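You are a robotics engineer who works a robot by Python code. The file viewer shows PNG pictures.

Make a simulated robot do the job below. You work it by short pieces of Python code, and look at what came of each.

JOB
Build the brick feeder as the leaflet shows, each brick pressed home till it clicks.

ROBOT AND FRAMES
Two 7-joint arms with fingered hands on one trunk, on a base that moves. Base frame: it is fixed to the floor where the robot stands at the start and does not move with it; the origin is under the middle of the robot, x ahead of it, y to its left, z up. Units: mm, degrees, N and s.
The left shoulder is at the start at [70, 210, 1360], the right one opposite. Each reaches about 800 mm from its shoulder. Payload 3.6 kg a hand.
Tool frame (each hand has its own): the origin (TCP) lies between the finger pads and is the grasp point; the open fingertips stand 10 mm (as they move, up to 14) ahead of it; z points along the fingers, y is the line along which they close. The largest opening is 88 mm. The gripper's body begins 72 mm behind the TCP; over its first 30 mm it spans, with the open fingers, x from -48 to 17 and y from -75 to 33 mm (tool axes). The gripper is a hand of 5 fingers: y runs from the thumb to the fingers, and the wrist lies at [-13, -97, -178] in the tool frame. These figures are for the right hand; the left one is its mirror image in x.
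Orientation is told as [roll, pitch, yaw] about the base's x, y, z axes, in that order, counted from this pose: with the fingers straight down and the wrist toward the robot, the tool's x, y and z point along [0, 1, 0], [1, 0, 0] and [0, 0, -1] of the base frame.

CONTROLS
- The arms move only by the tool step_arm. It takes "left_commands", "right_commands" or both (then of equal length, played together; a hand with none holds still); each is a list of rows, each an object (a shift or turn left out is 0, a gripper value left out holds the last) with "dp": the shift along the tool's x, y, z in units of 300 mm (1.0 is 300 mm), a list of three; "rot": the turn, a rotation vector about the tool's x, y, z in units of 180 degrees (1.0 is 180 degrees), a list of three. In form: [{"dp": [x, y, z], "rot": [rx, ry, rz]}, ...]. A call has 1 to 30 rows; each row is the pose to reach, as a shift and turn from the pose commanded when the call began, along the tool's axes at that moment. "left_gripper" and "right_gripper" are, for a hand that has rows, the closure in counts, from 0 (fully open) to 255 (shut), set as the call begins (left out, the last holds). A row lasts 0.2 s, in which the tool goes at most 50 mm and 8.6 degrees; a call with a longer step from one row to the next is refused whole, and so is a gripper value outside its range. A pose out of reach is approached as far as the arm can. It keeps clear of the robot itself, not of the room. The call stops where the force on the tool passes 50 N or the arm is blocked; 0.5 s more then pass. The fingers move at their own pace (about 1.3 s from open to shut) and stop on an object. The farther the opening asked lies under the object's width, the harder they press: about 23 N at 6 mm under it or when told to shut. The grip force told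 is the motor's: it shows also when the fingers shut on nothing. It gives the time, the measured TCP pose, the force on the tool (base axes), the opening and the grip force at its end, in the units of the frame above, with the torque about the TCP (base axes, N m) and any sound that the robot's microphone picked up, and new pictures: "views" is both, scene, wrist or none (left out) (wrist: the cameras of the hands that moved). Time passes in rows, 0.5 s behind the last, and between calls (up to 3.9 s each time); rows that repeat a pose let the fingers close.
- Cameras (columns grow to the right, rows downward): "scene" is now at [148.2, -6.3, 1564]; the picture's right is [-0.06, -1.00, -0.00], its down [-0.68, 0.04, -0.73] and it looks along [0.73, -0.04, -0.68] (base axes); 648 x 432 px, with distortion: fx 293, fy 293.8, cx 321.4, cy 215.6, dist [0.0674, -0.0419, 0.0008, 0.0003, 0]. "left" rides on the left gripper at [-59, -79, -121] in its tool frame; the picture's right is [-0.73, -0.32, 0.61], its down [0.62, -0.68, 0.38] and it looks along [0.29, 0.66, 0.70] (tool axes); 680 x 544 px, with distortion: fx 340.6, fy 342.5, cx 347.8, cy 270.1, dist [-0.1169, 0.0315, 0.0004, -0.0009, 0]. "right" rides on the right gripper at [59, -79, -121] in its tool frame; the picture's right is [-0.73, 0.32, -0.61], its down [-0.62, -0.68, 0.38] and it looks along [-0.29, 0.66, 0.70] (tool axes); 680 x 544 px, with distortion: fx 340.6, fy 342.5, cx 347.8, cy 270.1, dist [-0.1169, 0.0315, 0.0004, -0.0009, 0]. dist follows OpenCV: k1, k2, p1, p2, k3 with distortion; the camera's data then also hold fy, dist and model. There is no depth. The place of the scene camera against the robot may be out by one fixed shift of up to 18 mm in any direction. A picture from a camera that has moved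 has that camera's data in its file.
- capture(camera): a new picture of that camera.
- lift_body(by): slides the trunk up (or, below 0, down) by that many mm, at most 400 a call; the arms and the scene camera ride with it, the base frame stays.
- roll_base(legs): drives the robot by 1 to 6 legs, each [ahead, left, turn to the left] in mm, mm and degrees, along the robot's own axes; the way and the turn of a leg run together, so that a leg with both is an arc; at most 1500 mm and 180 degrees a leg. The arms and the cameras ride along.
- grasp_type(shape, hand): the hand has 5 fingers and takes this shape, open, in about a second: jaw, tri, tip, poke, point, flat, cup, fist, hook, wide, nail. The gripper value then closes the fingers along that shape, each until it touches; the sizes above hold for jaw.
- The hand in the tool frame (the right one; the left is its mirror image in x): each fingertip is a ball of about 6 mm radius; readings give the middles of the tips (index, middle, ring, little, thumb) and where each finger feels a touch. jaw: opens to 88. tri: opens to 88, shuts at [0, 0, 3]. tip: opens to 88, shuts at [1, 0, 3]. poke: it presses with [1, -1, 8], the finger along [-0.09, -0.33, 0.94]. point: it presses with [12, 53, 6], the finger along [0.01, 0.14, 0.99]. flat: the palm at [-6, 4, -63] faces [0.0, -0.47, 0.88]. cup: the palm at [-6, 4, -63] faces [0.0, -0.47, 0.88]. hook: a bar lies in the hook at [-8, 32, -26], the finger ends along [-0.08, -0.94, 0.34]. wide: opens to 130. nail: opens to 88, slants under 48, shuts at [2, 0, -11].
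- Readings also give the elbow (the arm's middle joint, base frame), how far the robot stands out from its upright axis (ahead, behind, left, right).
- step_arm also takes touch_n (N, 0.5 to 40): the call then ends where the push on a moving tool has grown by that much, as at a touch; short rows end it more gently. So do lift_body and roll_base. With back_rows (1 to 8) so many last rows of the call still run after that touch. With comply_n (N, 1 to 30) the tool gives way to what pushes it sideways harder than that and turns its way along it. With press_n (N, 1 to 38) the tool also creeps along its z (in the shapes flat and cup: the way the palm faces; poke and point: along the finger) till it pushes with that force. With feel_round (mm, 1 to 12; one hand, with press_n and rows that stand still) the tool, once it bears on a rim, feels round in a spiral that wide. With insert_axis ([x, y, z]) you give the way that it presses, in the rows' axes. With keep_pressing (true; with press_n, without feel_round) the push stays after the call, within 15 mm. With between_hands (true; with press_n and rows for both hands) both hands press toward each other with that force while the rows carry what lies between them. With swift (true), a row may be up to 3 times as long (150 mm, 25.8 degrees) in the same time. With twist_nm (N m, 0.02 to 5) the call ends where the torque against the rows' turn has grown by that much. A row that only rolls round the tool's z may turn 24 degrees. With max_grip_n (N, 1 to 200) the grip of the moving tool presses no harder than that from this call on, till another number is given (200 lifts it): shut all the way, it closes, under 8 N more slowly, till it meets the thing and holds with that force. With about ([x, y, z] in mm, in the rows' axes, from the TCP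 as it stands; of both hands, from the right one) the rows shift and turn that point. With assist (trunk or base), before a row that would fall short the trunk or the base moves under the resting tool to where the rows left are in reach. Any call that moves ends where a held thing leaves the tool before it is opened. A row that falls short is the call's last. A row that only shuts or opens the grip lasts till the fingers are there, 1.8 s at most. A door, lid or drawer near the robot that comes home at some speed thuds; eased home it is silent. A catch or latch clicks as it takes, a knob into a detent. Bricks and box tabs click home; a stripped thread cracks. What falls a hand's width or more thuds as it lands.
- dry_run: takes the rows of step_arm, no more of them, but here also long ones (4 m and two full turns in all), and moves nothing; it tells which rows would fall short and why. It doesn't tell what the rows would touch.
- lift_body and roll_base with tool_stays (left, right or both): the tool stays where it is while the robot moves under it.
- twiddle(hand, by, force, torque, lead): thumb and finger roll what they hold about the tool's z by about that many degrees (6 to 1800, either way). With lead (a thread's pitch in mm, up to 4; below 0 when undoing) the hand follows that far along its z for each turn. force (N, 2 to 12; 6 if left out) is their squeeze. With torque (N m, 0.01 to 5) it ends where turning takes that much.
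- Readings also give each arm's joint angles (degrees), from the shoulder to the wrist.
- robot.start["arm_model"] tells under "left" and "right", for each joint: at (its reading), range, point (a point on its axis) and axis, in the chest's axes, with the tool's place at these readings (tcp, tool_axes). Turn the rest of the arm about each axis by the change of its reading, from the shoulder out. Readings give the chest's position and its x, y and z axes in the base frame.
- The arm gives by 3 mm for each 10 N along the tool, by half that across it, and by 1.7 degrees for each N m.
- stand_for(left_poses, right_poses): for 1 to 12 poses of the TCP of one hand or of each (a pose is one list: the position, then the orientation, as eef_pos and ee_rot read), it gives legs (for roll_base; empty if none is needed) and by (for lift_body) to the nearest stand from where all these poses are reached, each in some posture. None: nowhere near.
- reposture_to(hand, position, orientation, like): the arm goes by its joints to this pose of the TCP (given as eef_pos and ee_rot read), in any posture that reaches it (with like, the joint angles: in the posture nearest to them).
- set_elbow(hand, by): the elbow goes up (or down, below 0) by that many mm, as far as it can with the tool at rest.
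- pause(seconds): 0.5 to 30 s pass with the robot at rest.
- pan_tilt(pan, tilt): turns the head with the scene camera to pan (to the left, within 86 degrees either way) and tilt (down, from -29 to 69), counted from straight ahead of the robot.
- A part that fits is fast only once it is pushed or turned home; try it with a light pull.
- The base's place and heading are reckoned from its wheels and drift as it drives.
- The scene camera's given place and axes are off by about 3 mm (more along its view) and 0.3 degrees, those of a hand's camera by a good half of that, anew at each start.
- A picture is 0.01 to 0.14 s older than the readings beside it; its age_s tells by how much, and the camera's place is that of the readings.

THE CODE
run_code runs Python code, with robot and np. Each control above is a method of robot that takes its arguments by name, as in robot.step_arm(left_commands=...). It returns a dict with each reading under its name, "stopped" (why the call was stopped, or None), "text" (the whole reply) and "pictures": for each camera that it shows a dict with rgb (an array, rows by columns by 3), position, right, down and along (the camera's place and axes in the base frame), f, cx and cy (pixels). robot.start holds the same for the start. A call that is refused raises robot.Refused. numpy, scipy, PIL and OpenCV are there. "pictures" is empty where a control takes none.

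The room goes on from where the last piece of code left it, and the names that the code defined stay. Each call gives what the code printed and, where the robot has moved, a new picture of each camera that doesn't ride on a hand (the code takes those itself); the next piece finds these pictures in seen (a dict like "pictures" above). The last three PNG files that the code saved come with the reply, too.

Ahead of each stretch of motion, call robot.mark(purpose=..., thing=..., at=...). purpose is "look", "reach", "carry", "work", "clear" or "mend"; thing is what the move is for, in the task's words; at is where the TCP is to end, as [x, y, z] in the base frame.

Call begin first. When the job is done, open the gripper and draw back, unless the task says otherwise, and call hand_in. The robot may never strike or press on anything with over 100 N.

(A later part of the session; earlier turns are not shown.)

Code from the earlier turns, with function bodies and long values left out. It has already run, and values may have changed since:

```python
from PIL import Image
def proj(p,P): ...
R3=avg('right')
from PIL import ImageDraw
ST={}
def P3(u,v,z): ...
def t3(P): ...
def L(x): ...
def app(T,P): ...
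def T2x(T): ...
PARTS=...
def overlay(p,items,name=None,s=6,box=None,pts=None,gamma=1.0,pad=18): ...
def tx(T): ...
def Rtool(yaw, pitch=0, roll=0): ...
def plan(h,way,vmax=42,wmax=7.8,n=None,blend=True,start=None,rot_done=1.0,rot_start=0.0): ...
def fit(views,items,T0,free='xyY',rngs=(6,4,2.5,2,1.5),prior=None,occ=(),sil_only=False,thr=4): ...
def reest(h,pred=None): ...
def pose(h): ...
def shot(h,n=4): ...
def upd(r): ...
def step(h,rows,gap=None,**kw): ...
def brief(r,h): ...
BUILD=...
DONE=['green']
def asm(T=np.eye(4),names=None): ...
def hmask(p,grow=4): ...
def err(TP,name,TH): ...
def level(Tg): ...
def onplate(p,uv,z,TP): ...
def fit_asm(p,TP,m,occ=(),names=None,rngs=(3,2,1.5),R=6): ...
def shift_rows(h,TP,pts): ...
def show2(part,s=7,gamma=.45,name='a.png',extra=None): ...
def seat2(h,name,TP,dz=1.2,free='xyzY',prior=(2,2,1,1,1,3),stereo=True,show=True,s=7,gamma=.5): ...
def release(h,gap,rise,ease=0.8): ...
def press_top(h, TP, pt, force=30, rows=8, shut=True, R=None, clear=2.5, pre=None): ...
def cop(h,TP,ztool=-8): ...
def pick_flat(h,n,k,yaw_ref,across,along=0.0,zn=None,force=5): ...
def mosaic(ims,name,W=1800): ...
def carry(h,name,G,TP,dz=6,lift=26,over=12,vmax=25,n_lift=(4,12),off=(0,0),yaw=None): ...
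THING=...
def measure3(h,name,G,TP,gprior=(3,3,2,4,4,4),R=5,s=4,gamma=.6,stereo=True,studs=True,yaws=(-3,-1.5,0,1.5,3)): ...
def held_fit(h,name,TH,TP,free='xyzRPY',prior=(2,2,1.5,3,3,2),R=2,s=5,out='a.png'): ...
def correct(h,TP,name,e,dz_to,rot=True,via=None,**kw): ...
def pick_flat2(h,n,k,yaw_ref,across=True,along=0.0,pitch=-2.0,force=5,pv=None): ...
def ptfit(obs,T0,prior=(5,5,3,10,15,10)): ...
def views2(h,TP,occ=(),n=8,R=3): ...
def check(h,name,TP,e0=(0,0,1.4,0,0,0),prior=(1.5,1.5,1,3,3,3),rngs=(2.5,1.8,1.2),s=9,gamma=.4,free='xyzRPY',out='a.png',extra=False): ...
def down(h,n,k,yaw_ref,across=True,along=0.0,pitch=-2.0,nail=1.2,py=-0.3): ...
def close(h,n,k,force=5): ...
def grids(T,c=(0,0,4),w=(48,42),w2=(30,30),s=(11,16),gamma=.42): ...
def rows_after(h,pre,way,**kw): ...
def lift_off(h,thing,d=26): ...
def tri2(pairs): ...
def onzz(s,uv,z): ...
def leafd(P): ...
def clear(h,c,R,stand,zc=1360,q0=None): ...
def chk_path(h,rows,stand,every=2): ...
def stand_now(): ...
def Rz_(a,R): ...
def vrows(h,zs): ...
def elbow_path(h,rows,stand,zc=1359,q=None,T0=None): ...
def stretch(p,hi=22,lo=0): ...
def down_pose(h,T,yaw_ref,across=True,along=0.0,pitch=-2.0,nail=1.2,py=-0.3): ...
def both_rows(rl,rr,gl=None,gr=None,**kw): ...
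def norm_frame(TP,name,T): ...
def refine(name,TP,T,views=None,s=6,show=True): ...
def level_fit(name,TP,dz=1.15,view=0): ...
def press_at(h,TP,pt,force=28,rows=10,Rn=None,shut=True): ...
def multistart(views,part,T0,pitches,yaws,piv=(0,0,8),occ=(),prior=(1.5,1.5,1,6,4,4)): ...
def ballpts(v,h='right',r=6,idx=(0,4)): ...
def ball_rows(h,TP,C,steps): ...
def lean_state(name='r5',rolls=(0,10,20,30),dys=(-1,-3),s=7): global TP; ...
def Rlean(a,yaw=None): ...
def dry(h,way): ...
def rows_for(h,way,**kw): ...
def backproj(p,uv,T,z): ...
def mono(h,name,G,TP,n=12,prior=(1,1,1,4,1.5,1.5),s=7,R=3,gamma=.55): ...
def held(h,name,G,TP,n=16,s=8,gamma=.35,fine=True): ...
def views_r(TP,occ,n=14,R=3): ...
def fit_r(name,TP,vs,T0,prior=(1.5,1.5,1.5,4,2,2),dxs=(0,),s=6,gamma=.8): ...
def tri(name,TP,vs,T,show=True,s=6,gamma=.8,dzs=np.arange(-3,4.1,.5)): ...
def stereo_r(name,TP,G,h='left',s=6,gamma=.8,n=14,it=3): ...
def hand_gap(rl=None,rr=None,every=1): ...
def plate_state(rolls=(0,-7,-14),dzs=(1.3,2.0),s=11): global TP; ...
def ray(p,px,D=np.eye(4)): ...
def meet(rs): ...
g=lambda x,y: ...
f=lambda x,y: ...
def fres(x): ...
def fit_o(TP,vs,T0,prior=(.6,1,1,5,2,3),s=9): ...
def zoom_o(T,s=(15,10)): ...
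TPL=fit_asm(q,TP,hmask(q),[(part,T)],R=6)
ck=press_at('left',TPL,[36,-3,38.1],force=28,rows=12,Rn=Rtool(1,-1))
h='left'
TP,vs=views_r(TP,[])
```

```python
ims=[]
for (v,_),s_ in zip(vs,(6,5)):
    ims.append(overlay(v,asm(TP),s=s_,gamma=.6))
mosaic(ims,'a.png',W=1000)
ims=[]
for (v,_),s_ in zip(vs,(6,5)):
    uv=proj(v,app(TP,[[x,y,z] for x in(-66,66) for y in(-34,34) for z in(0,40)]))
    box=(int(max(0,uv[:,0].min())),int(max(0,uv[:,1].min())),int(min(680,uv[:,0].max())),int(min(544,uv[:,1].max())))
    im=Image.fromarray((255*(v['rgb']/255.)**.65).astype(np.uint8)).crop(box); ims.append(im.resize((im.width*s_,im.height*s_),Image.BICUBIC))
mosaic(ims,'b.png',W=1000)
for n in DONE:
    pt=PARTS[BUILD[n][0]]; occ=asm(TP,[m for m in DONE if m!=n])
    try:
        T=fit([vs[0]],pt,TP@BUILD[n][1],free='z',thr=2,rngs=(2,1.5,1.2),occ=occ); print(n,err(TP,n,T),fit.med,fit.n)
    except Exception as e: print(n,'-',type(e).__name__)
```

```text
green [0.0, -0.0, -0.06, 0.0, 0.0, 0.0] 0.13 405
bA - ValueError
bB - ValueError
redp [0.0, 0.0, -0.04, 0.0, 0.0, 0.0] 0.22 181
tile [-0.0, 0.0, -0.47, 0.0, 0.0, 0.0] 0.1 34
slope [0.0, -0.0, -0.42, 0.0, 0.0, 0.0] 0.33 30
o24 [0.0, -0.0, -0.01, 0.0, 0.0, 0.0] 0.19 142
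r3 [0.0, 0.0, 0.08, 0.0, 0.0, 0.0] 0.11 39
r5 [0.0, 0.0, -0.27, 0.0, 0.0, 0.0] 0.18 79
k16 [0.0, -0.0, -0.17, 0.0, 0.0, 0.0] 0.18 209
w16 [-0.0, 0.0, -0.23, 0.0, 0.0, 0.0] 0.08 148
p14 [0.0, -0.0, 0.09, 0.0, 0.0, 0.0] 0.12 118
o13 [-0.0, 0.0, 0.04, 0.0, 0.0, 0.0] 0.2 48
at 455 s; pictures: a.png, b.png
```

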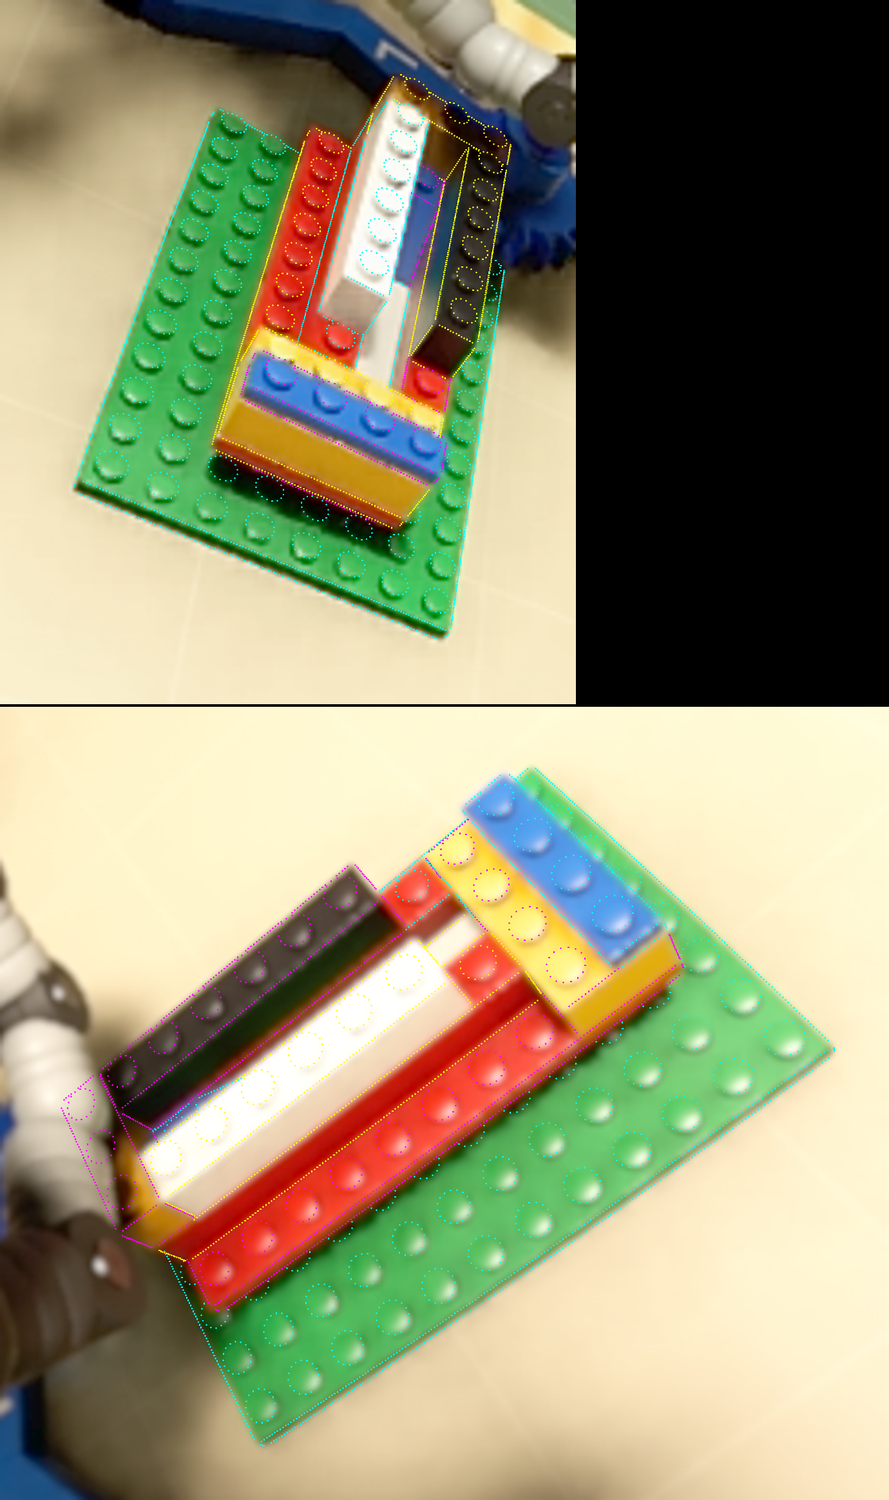

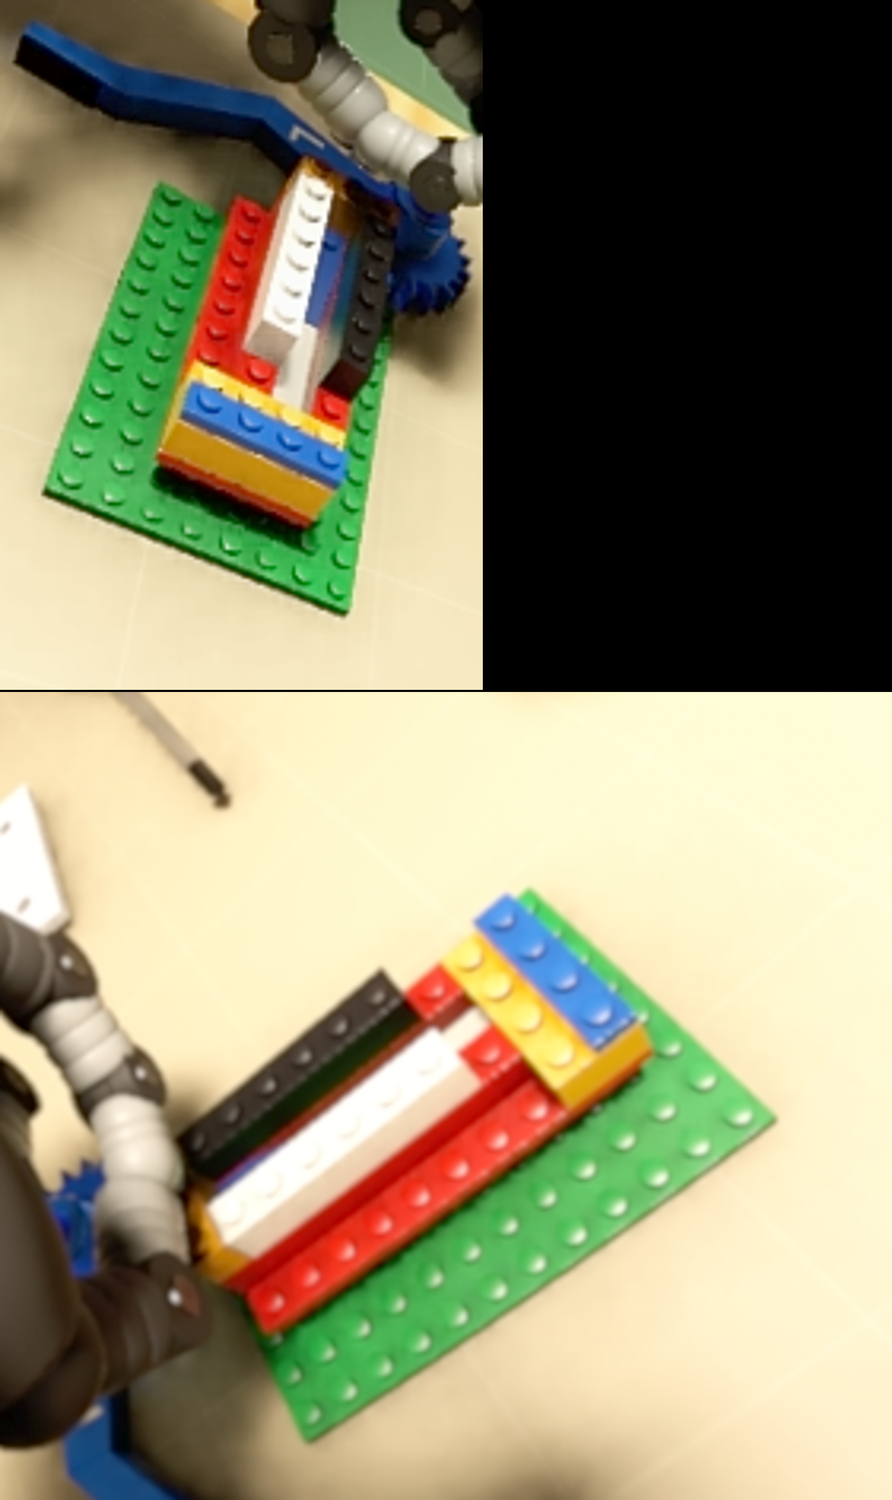

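```python
robot.mark(purpose="clear",thing="brick feeder",at=L(pose('left')[0]+[0,0,100]))
r=upd(robot.lift_body(by=100))
for hh in('left','right'):
    reest(hh); brief(r,hh)
pl,Rl=pose('left'); pr,Rr=pose('right')
for tgt in [(980,160,950),(960,150,940),(980,130,935)]:
    print(tgt,dry('left',[(P3(*tgt),Rtool(0))]).split('\n')[0])
for tgt in [(690,110,965),(700,120,960)]:
    print(tgt,dry('right',[(P3(*tgt),Rr)]).split('\n')[0])
import glob,os
print(sorted(glob.glob('*.png'))[:80], os.getcwd())
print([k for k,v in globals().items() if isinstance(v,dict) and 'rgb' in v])
```

```text
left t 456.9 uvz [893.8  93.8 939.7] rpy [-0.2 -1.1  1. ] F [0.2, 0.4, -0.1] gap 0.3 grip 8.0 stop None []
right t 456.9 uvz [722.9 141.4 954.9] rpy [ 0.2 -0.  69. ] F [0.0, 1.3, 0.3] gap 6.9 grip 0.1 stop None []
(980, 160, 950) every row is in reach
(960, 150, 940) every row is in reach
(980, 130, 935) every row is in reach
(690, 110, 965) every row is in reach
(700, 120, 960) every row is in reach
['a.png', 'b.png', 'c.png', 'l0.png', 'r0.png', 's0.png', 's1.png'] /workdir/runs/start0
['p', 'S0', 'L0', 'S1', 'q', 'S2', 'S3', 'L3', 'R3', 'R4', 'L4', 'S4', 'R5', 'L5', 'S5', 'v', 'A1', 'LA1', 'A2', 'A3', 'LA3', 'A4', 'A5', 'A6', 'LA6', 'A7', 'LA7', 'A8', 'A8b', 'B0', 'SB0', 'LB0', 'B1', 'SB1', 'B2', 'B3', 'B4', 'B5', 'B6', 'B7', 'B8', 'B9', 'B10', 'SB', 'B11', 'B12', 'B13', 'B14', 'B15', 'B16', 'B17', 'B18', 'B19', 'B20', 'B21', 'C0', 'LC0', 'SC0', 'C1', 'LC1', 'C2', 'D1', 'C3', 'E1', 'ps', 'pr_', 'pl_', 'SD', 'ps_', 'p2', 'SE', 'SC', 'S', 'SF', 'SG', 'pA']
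at 457 s; pictures: scene
```

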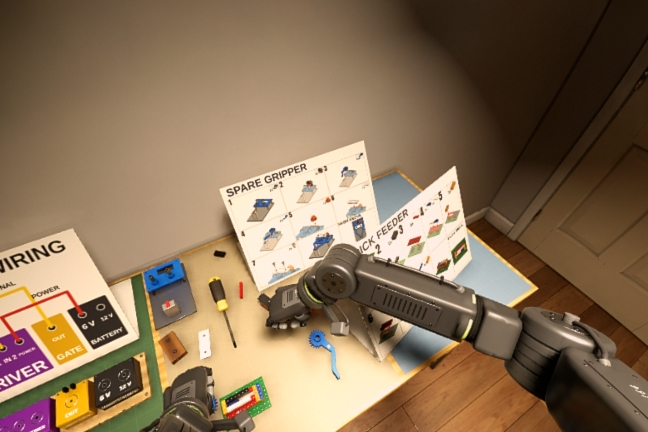

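```python
ims=[]
for k in ['S1','S2','S3','L3','R3','R4','L4','S4','R5','L5','S5','A1']:
    im=Image.fromarray(np.clip(globals()[k]['rgb'],0,255).astype(np.uint8)).resize((453,362)); ImageDraw.Draw(im).text((5,5),k,fill=(255,0,0)); ims.append(im)
mosaic(ims,'a.png',W=1850)
```

```text
at 457 s; pictures: a.png
```

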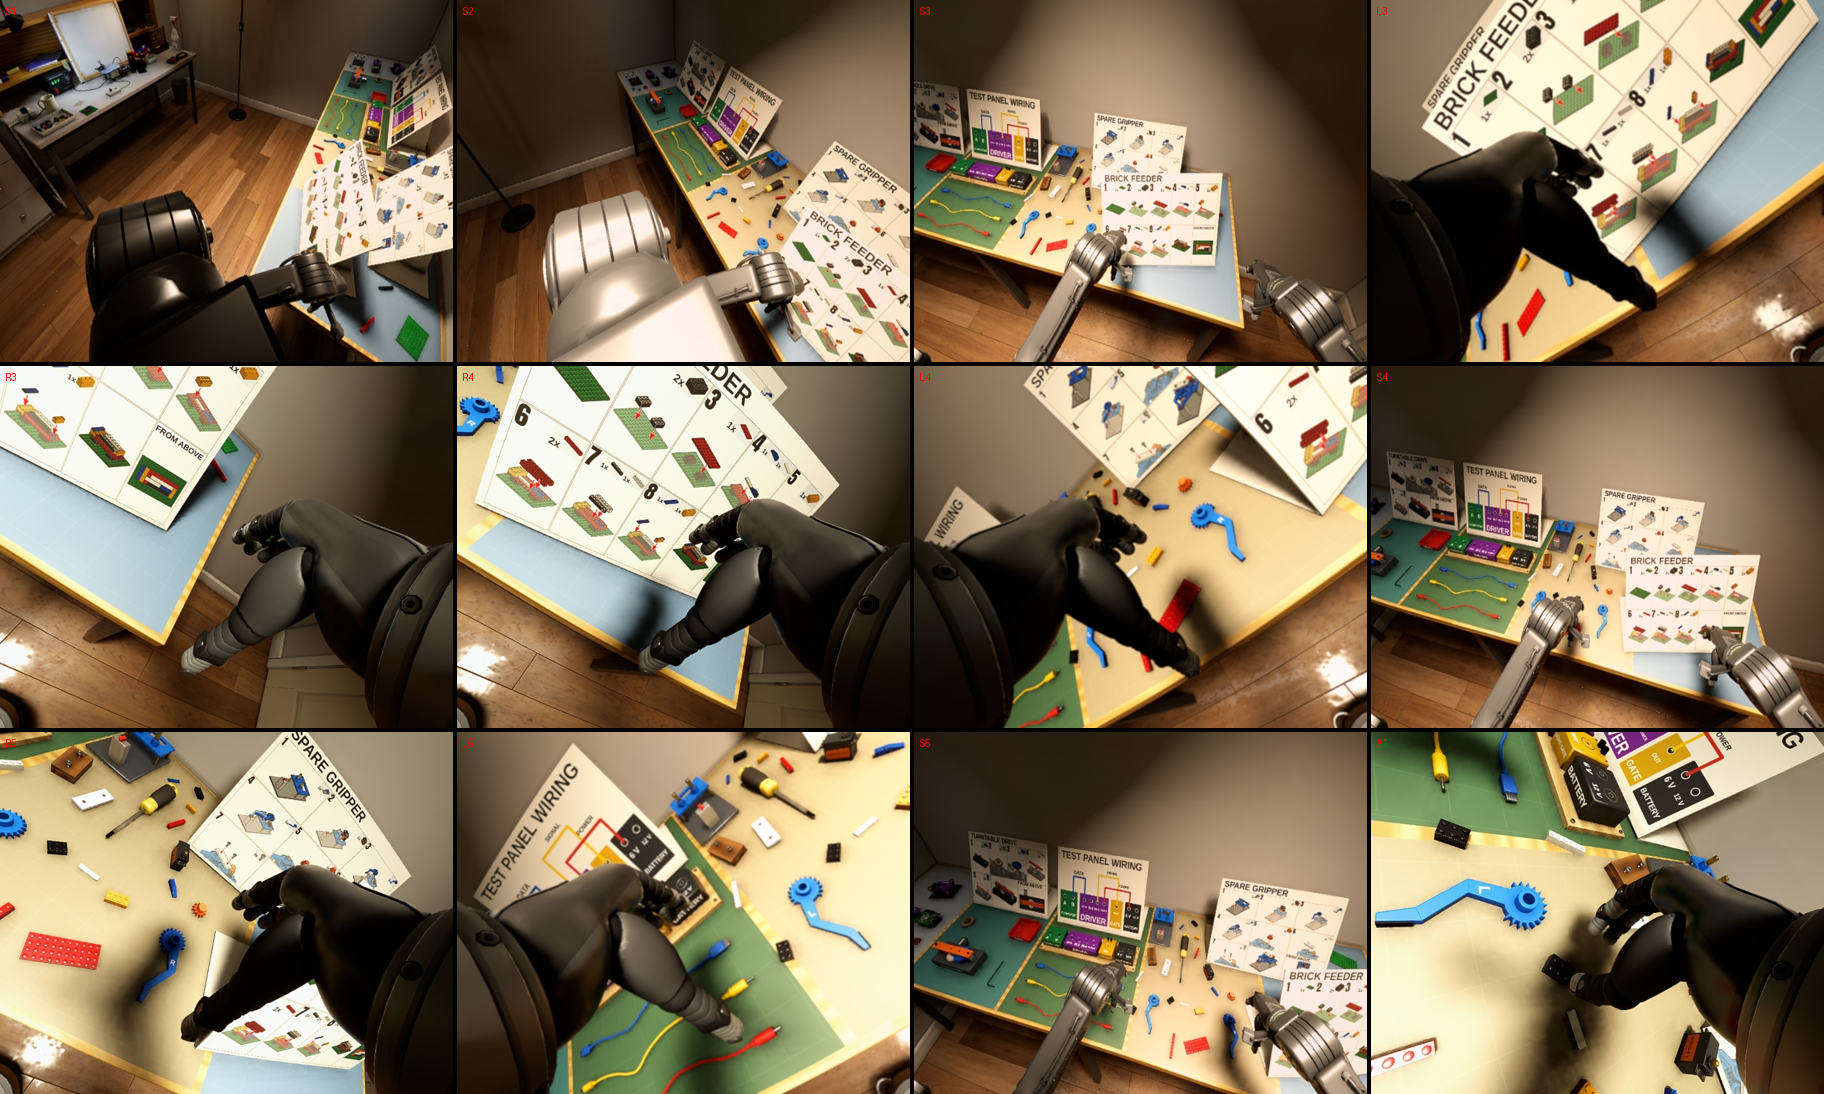

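```python
im=Image.fromarray(np.clip(R3['rgb'],0,255).astype(np.uint8)).crop((0,20,300,220)).resize((1500,1000),Image.BICUBIC); im.save('a.png')
p=shot('right',8); q=shot('left',8)
ims=[]
for v in (p,q):
    uv=proj(v,app(TP,[[x,y,z] for x in(-70,70) for y in(-45,45) for z in(0,40)]))
    box=(int(max(0,uv[:,0].min())),int(max(0,uv[:,1].min())),int(min(680,uv[:,0].max())),int(min(544,uv[:,1].max())))
    i2=Image.fromarray((255*(v['rgb']/255.)**.75).astype(np.uint8)).crop(box); ims.append(i2.resize((i2.width*6,i2.height*6),Image.BICUBIC))
mosaic(ims,'b.png',W=2200)
for n in DONE: print(n,BUILD[n][0],T2x(BUILD[n][1]))
```

```text
green green [0. 0. 0. 0. 0. 0.]
bA b23 [-24.   -4.    3.2   0.    0.   90. ]
bB b23 [24.  -4.   3.2  0.   0.  90. ]
redp redp [ 0.   0.  12.8  0.   0.   0. ]
tile tile [-8. -4. 16.  0.  0.  0.]
slope slope [24. -4. 16.  0.  0.  0.]
o24 o24 [-32.   0.  16.   0.   0.  90.]
r3 r18 [ 8.  4. 16.  0.  0.  0.]
r5 r18 [  8. -12.  16.   0.   0.   0.]
k16 b16 [  8.  -12.   25.6   0.    0.    0. ]
w16 b16 [ 8.   4.  25.6  0.   0.   0. ]
p14 p14 [-36.    0.   25.6   0.    0.   90. ]
o13 o13 [36.  -4.  25.6  0.   0.  90. ]
at 457 s; pictures: a.png, b.png
```

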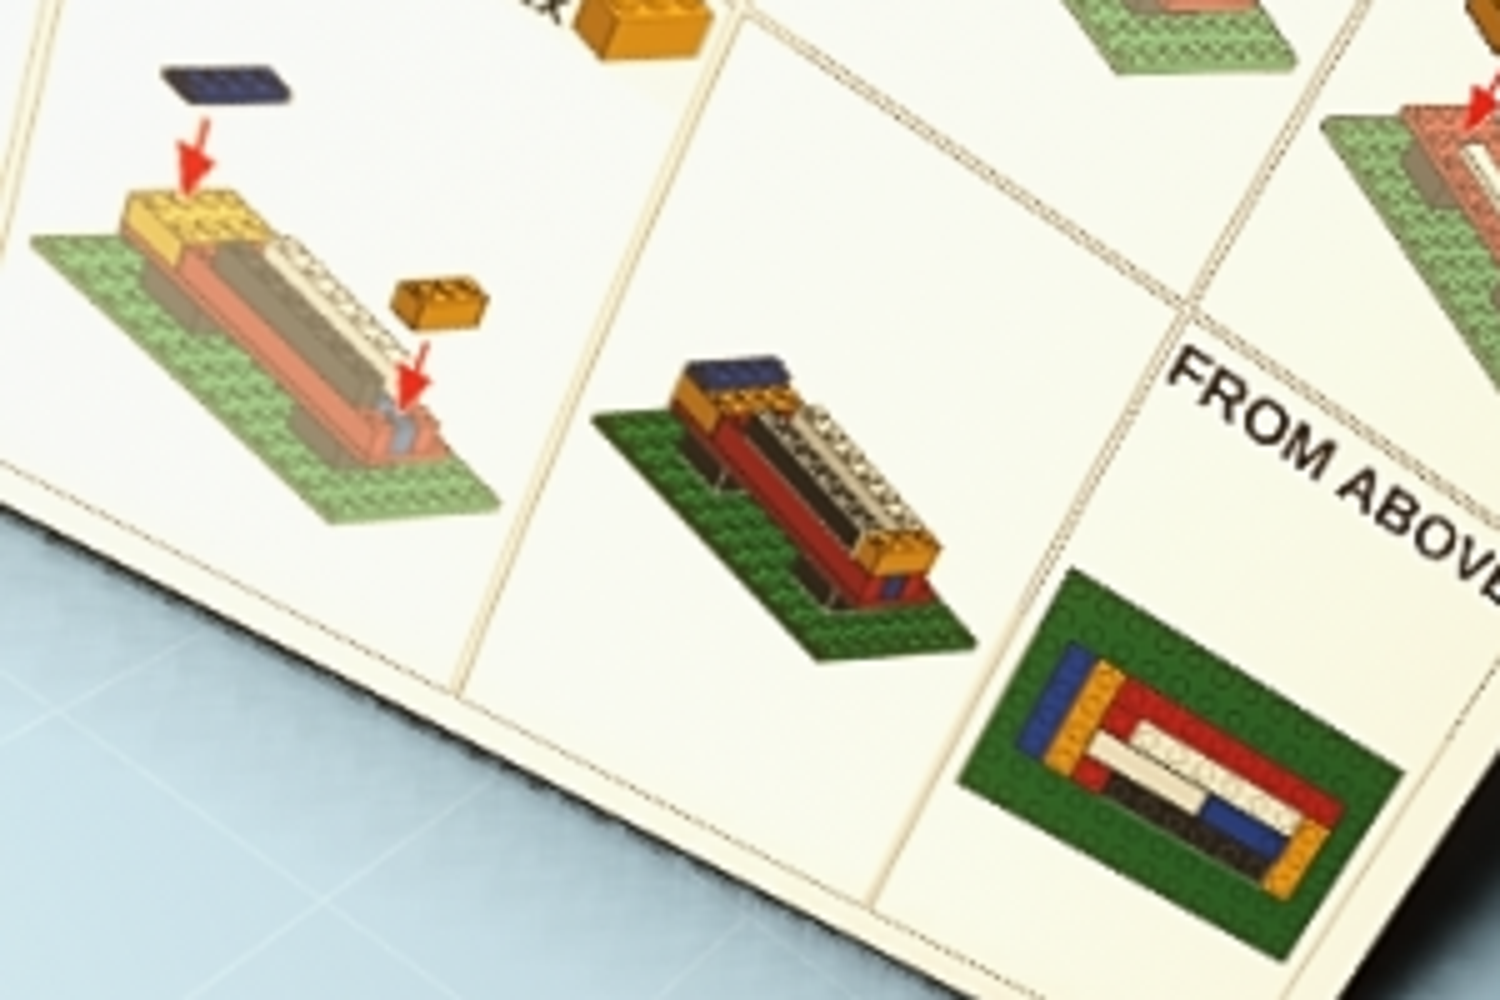

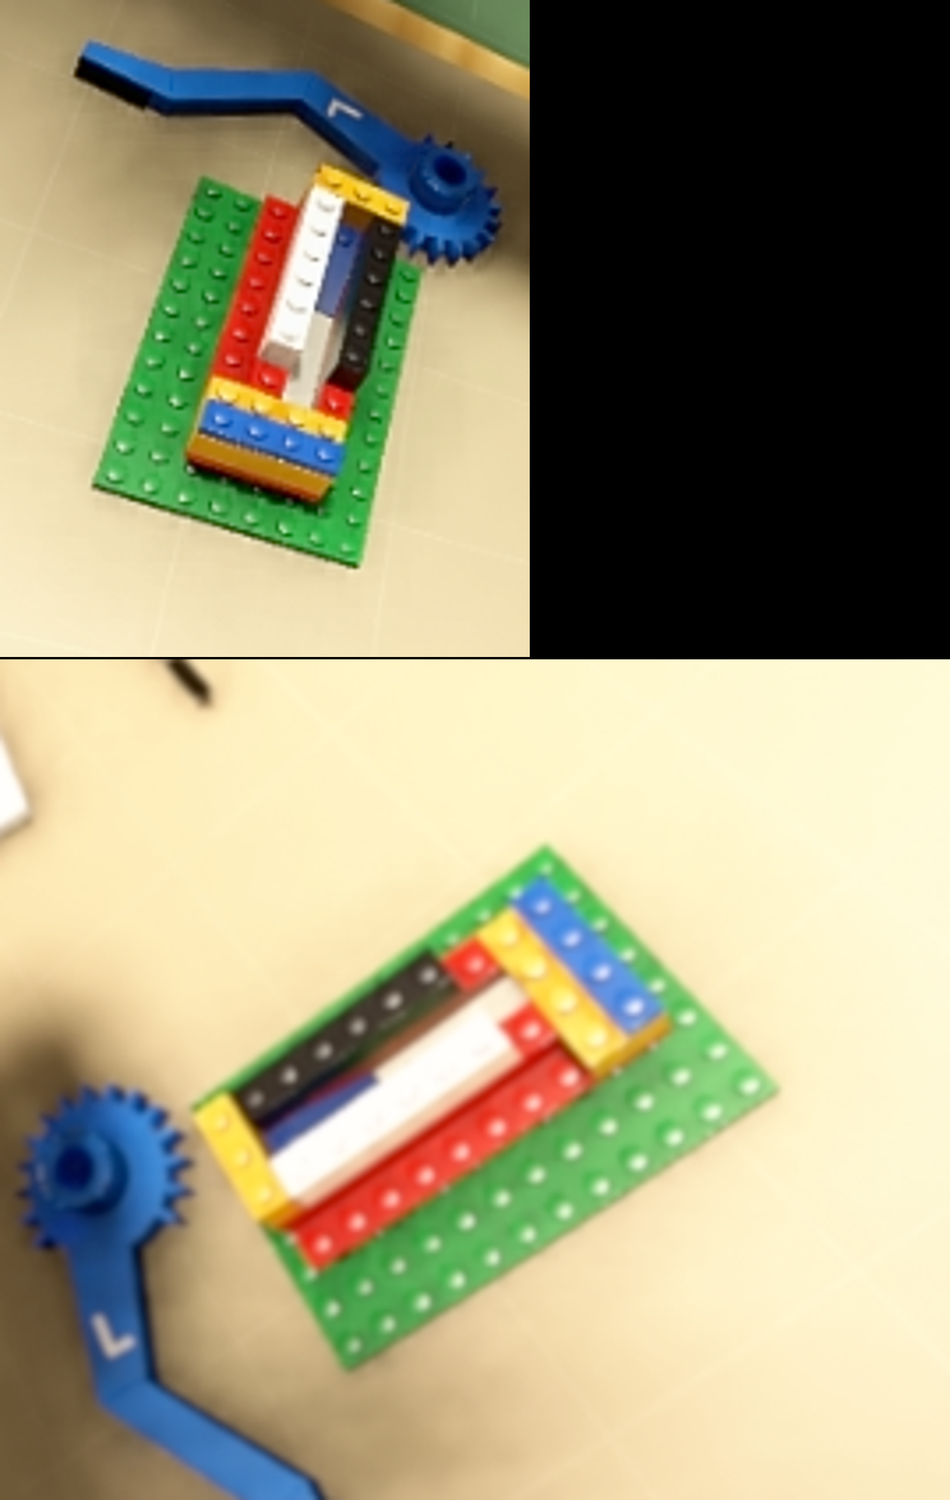

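```python
pl,Rl=pose('left'); pr,Rr=pose('right')
tl=P3(975,150,955); tr=pr+np.array([0,0,25])
rl=plan('left',[(tl,Rtool(0))],n=6); rr=plan('right',[(tr,Rr)],n=6)
d=robot.dry_run(left_commands=rl,right_commands=rr)['text']; print(d.split('\n')[0], hand_gap(rl,rr))
assert 'fall short' not in d
robot.mark(purpose="clear",thing="brick feeder",at=L(tl))
r=both_rows(rl,rr,gl=88,gr=88)
p=shot('right',10); q=shot('left',10)
T1=fit_asm(p,TP,hmask(p),[],R=4); print(tx(T1),fit.med,fit.n)
T=fit([(p,hmask(p))],PARTS['o13'],T1@BUILD['o13'][1],free='z',thr=2,rngs=(2,1.5,1.2),occ=asm(T1,DONE[:-1])); print('o13',err(T1,'o13',T),fit.med,fit.n)
mosaic([Image.fromarray(np.clip(v['rgb'],0,255).astype(np.uint8)) for v in (p,q)],'a.png')
```

```text
every row is in reach [103, 118, 120, 126, 132, 135]
left t 458.8 uvz [975.3 149.3 955.1] rpy [-0.1  0.1 -0. ] F [0.2, 0.6, 0.1] gap 77.2 grip 0.0 stop None []
    [0.1, 49.4, 2.4] [-0.9, -50.2, 1.3] None
right t 458.8 uvz [725.8 141.1 980.3] rpy [ 0.2  0.  69. ] F [0.4, -0.1, -0.7] gap 80.5 grip 0.2 stop None []
    [-0.4, 47.9, 2.0] [0.1, -50.0, 1.0] None
[857.3  90.7 798.4   0.3   0.   92.1] 0.17 1499
o13 [0.0, -0.0, 0.21, 0.0, 0.0, 0.0] 0.17 83
at 484 s; pictures: scene, a.png
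```

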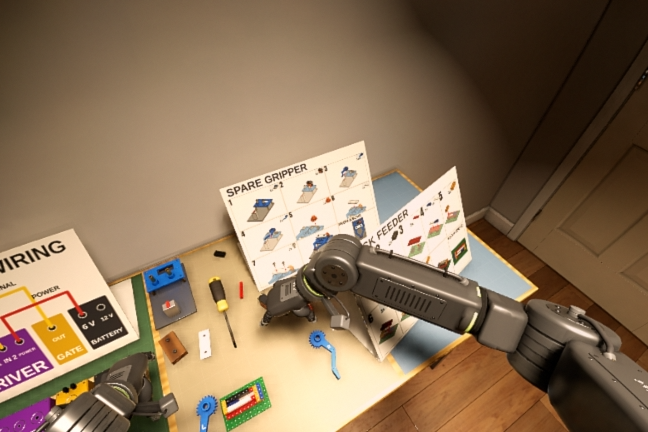

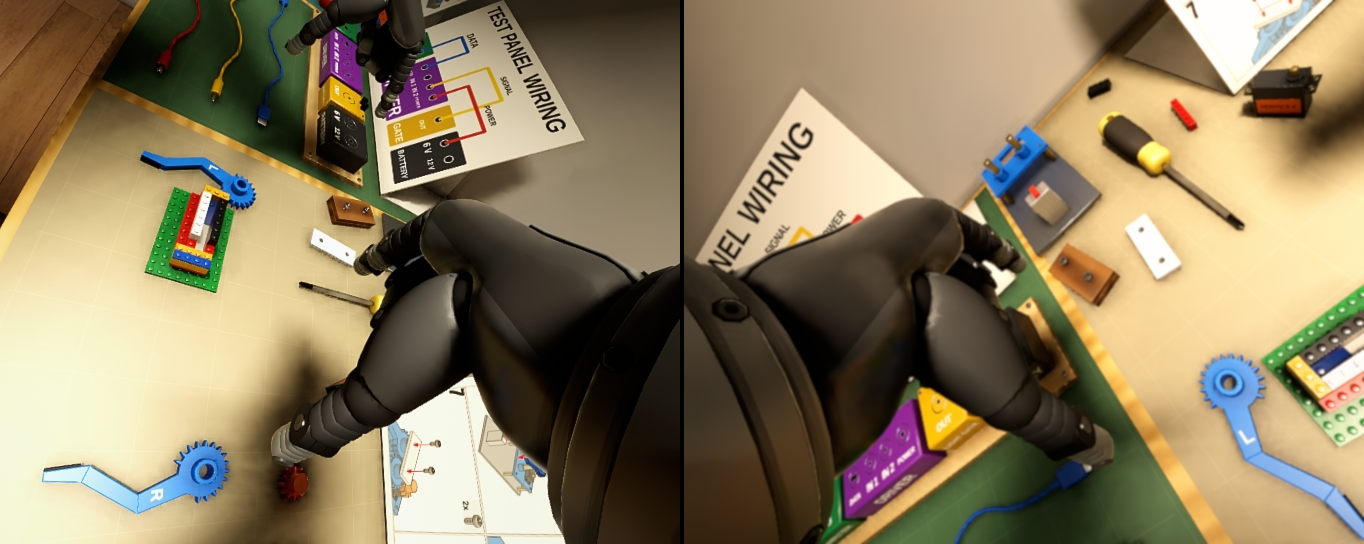

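Request:
hand_in()

```text
Handed in.
```

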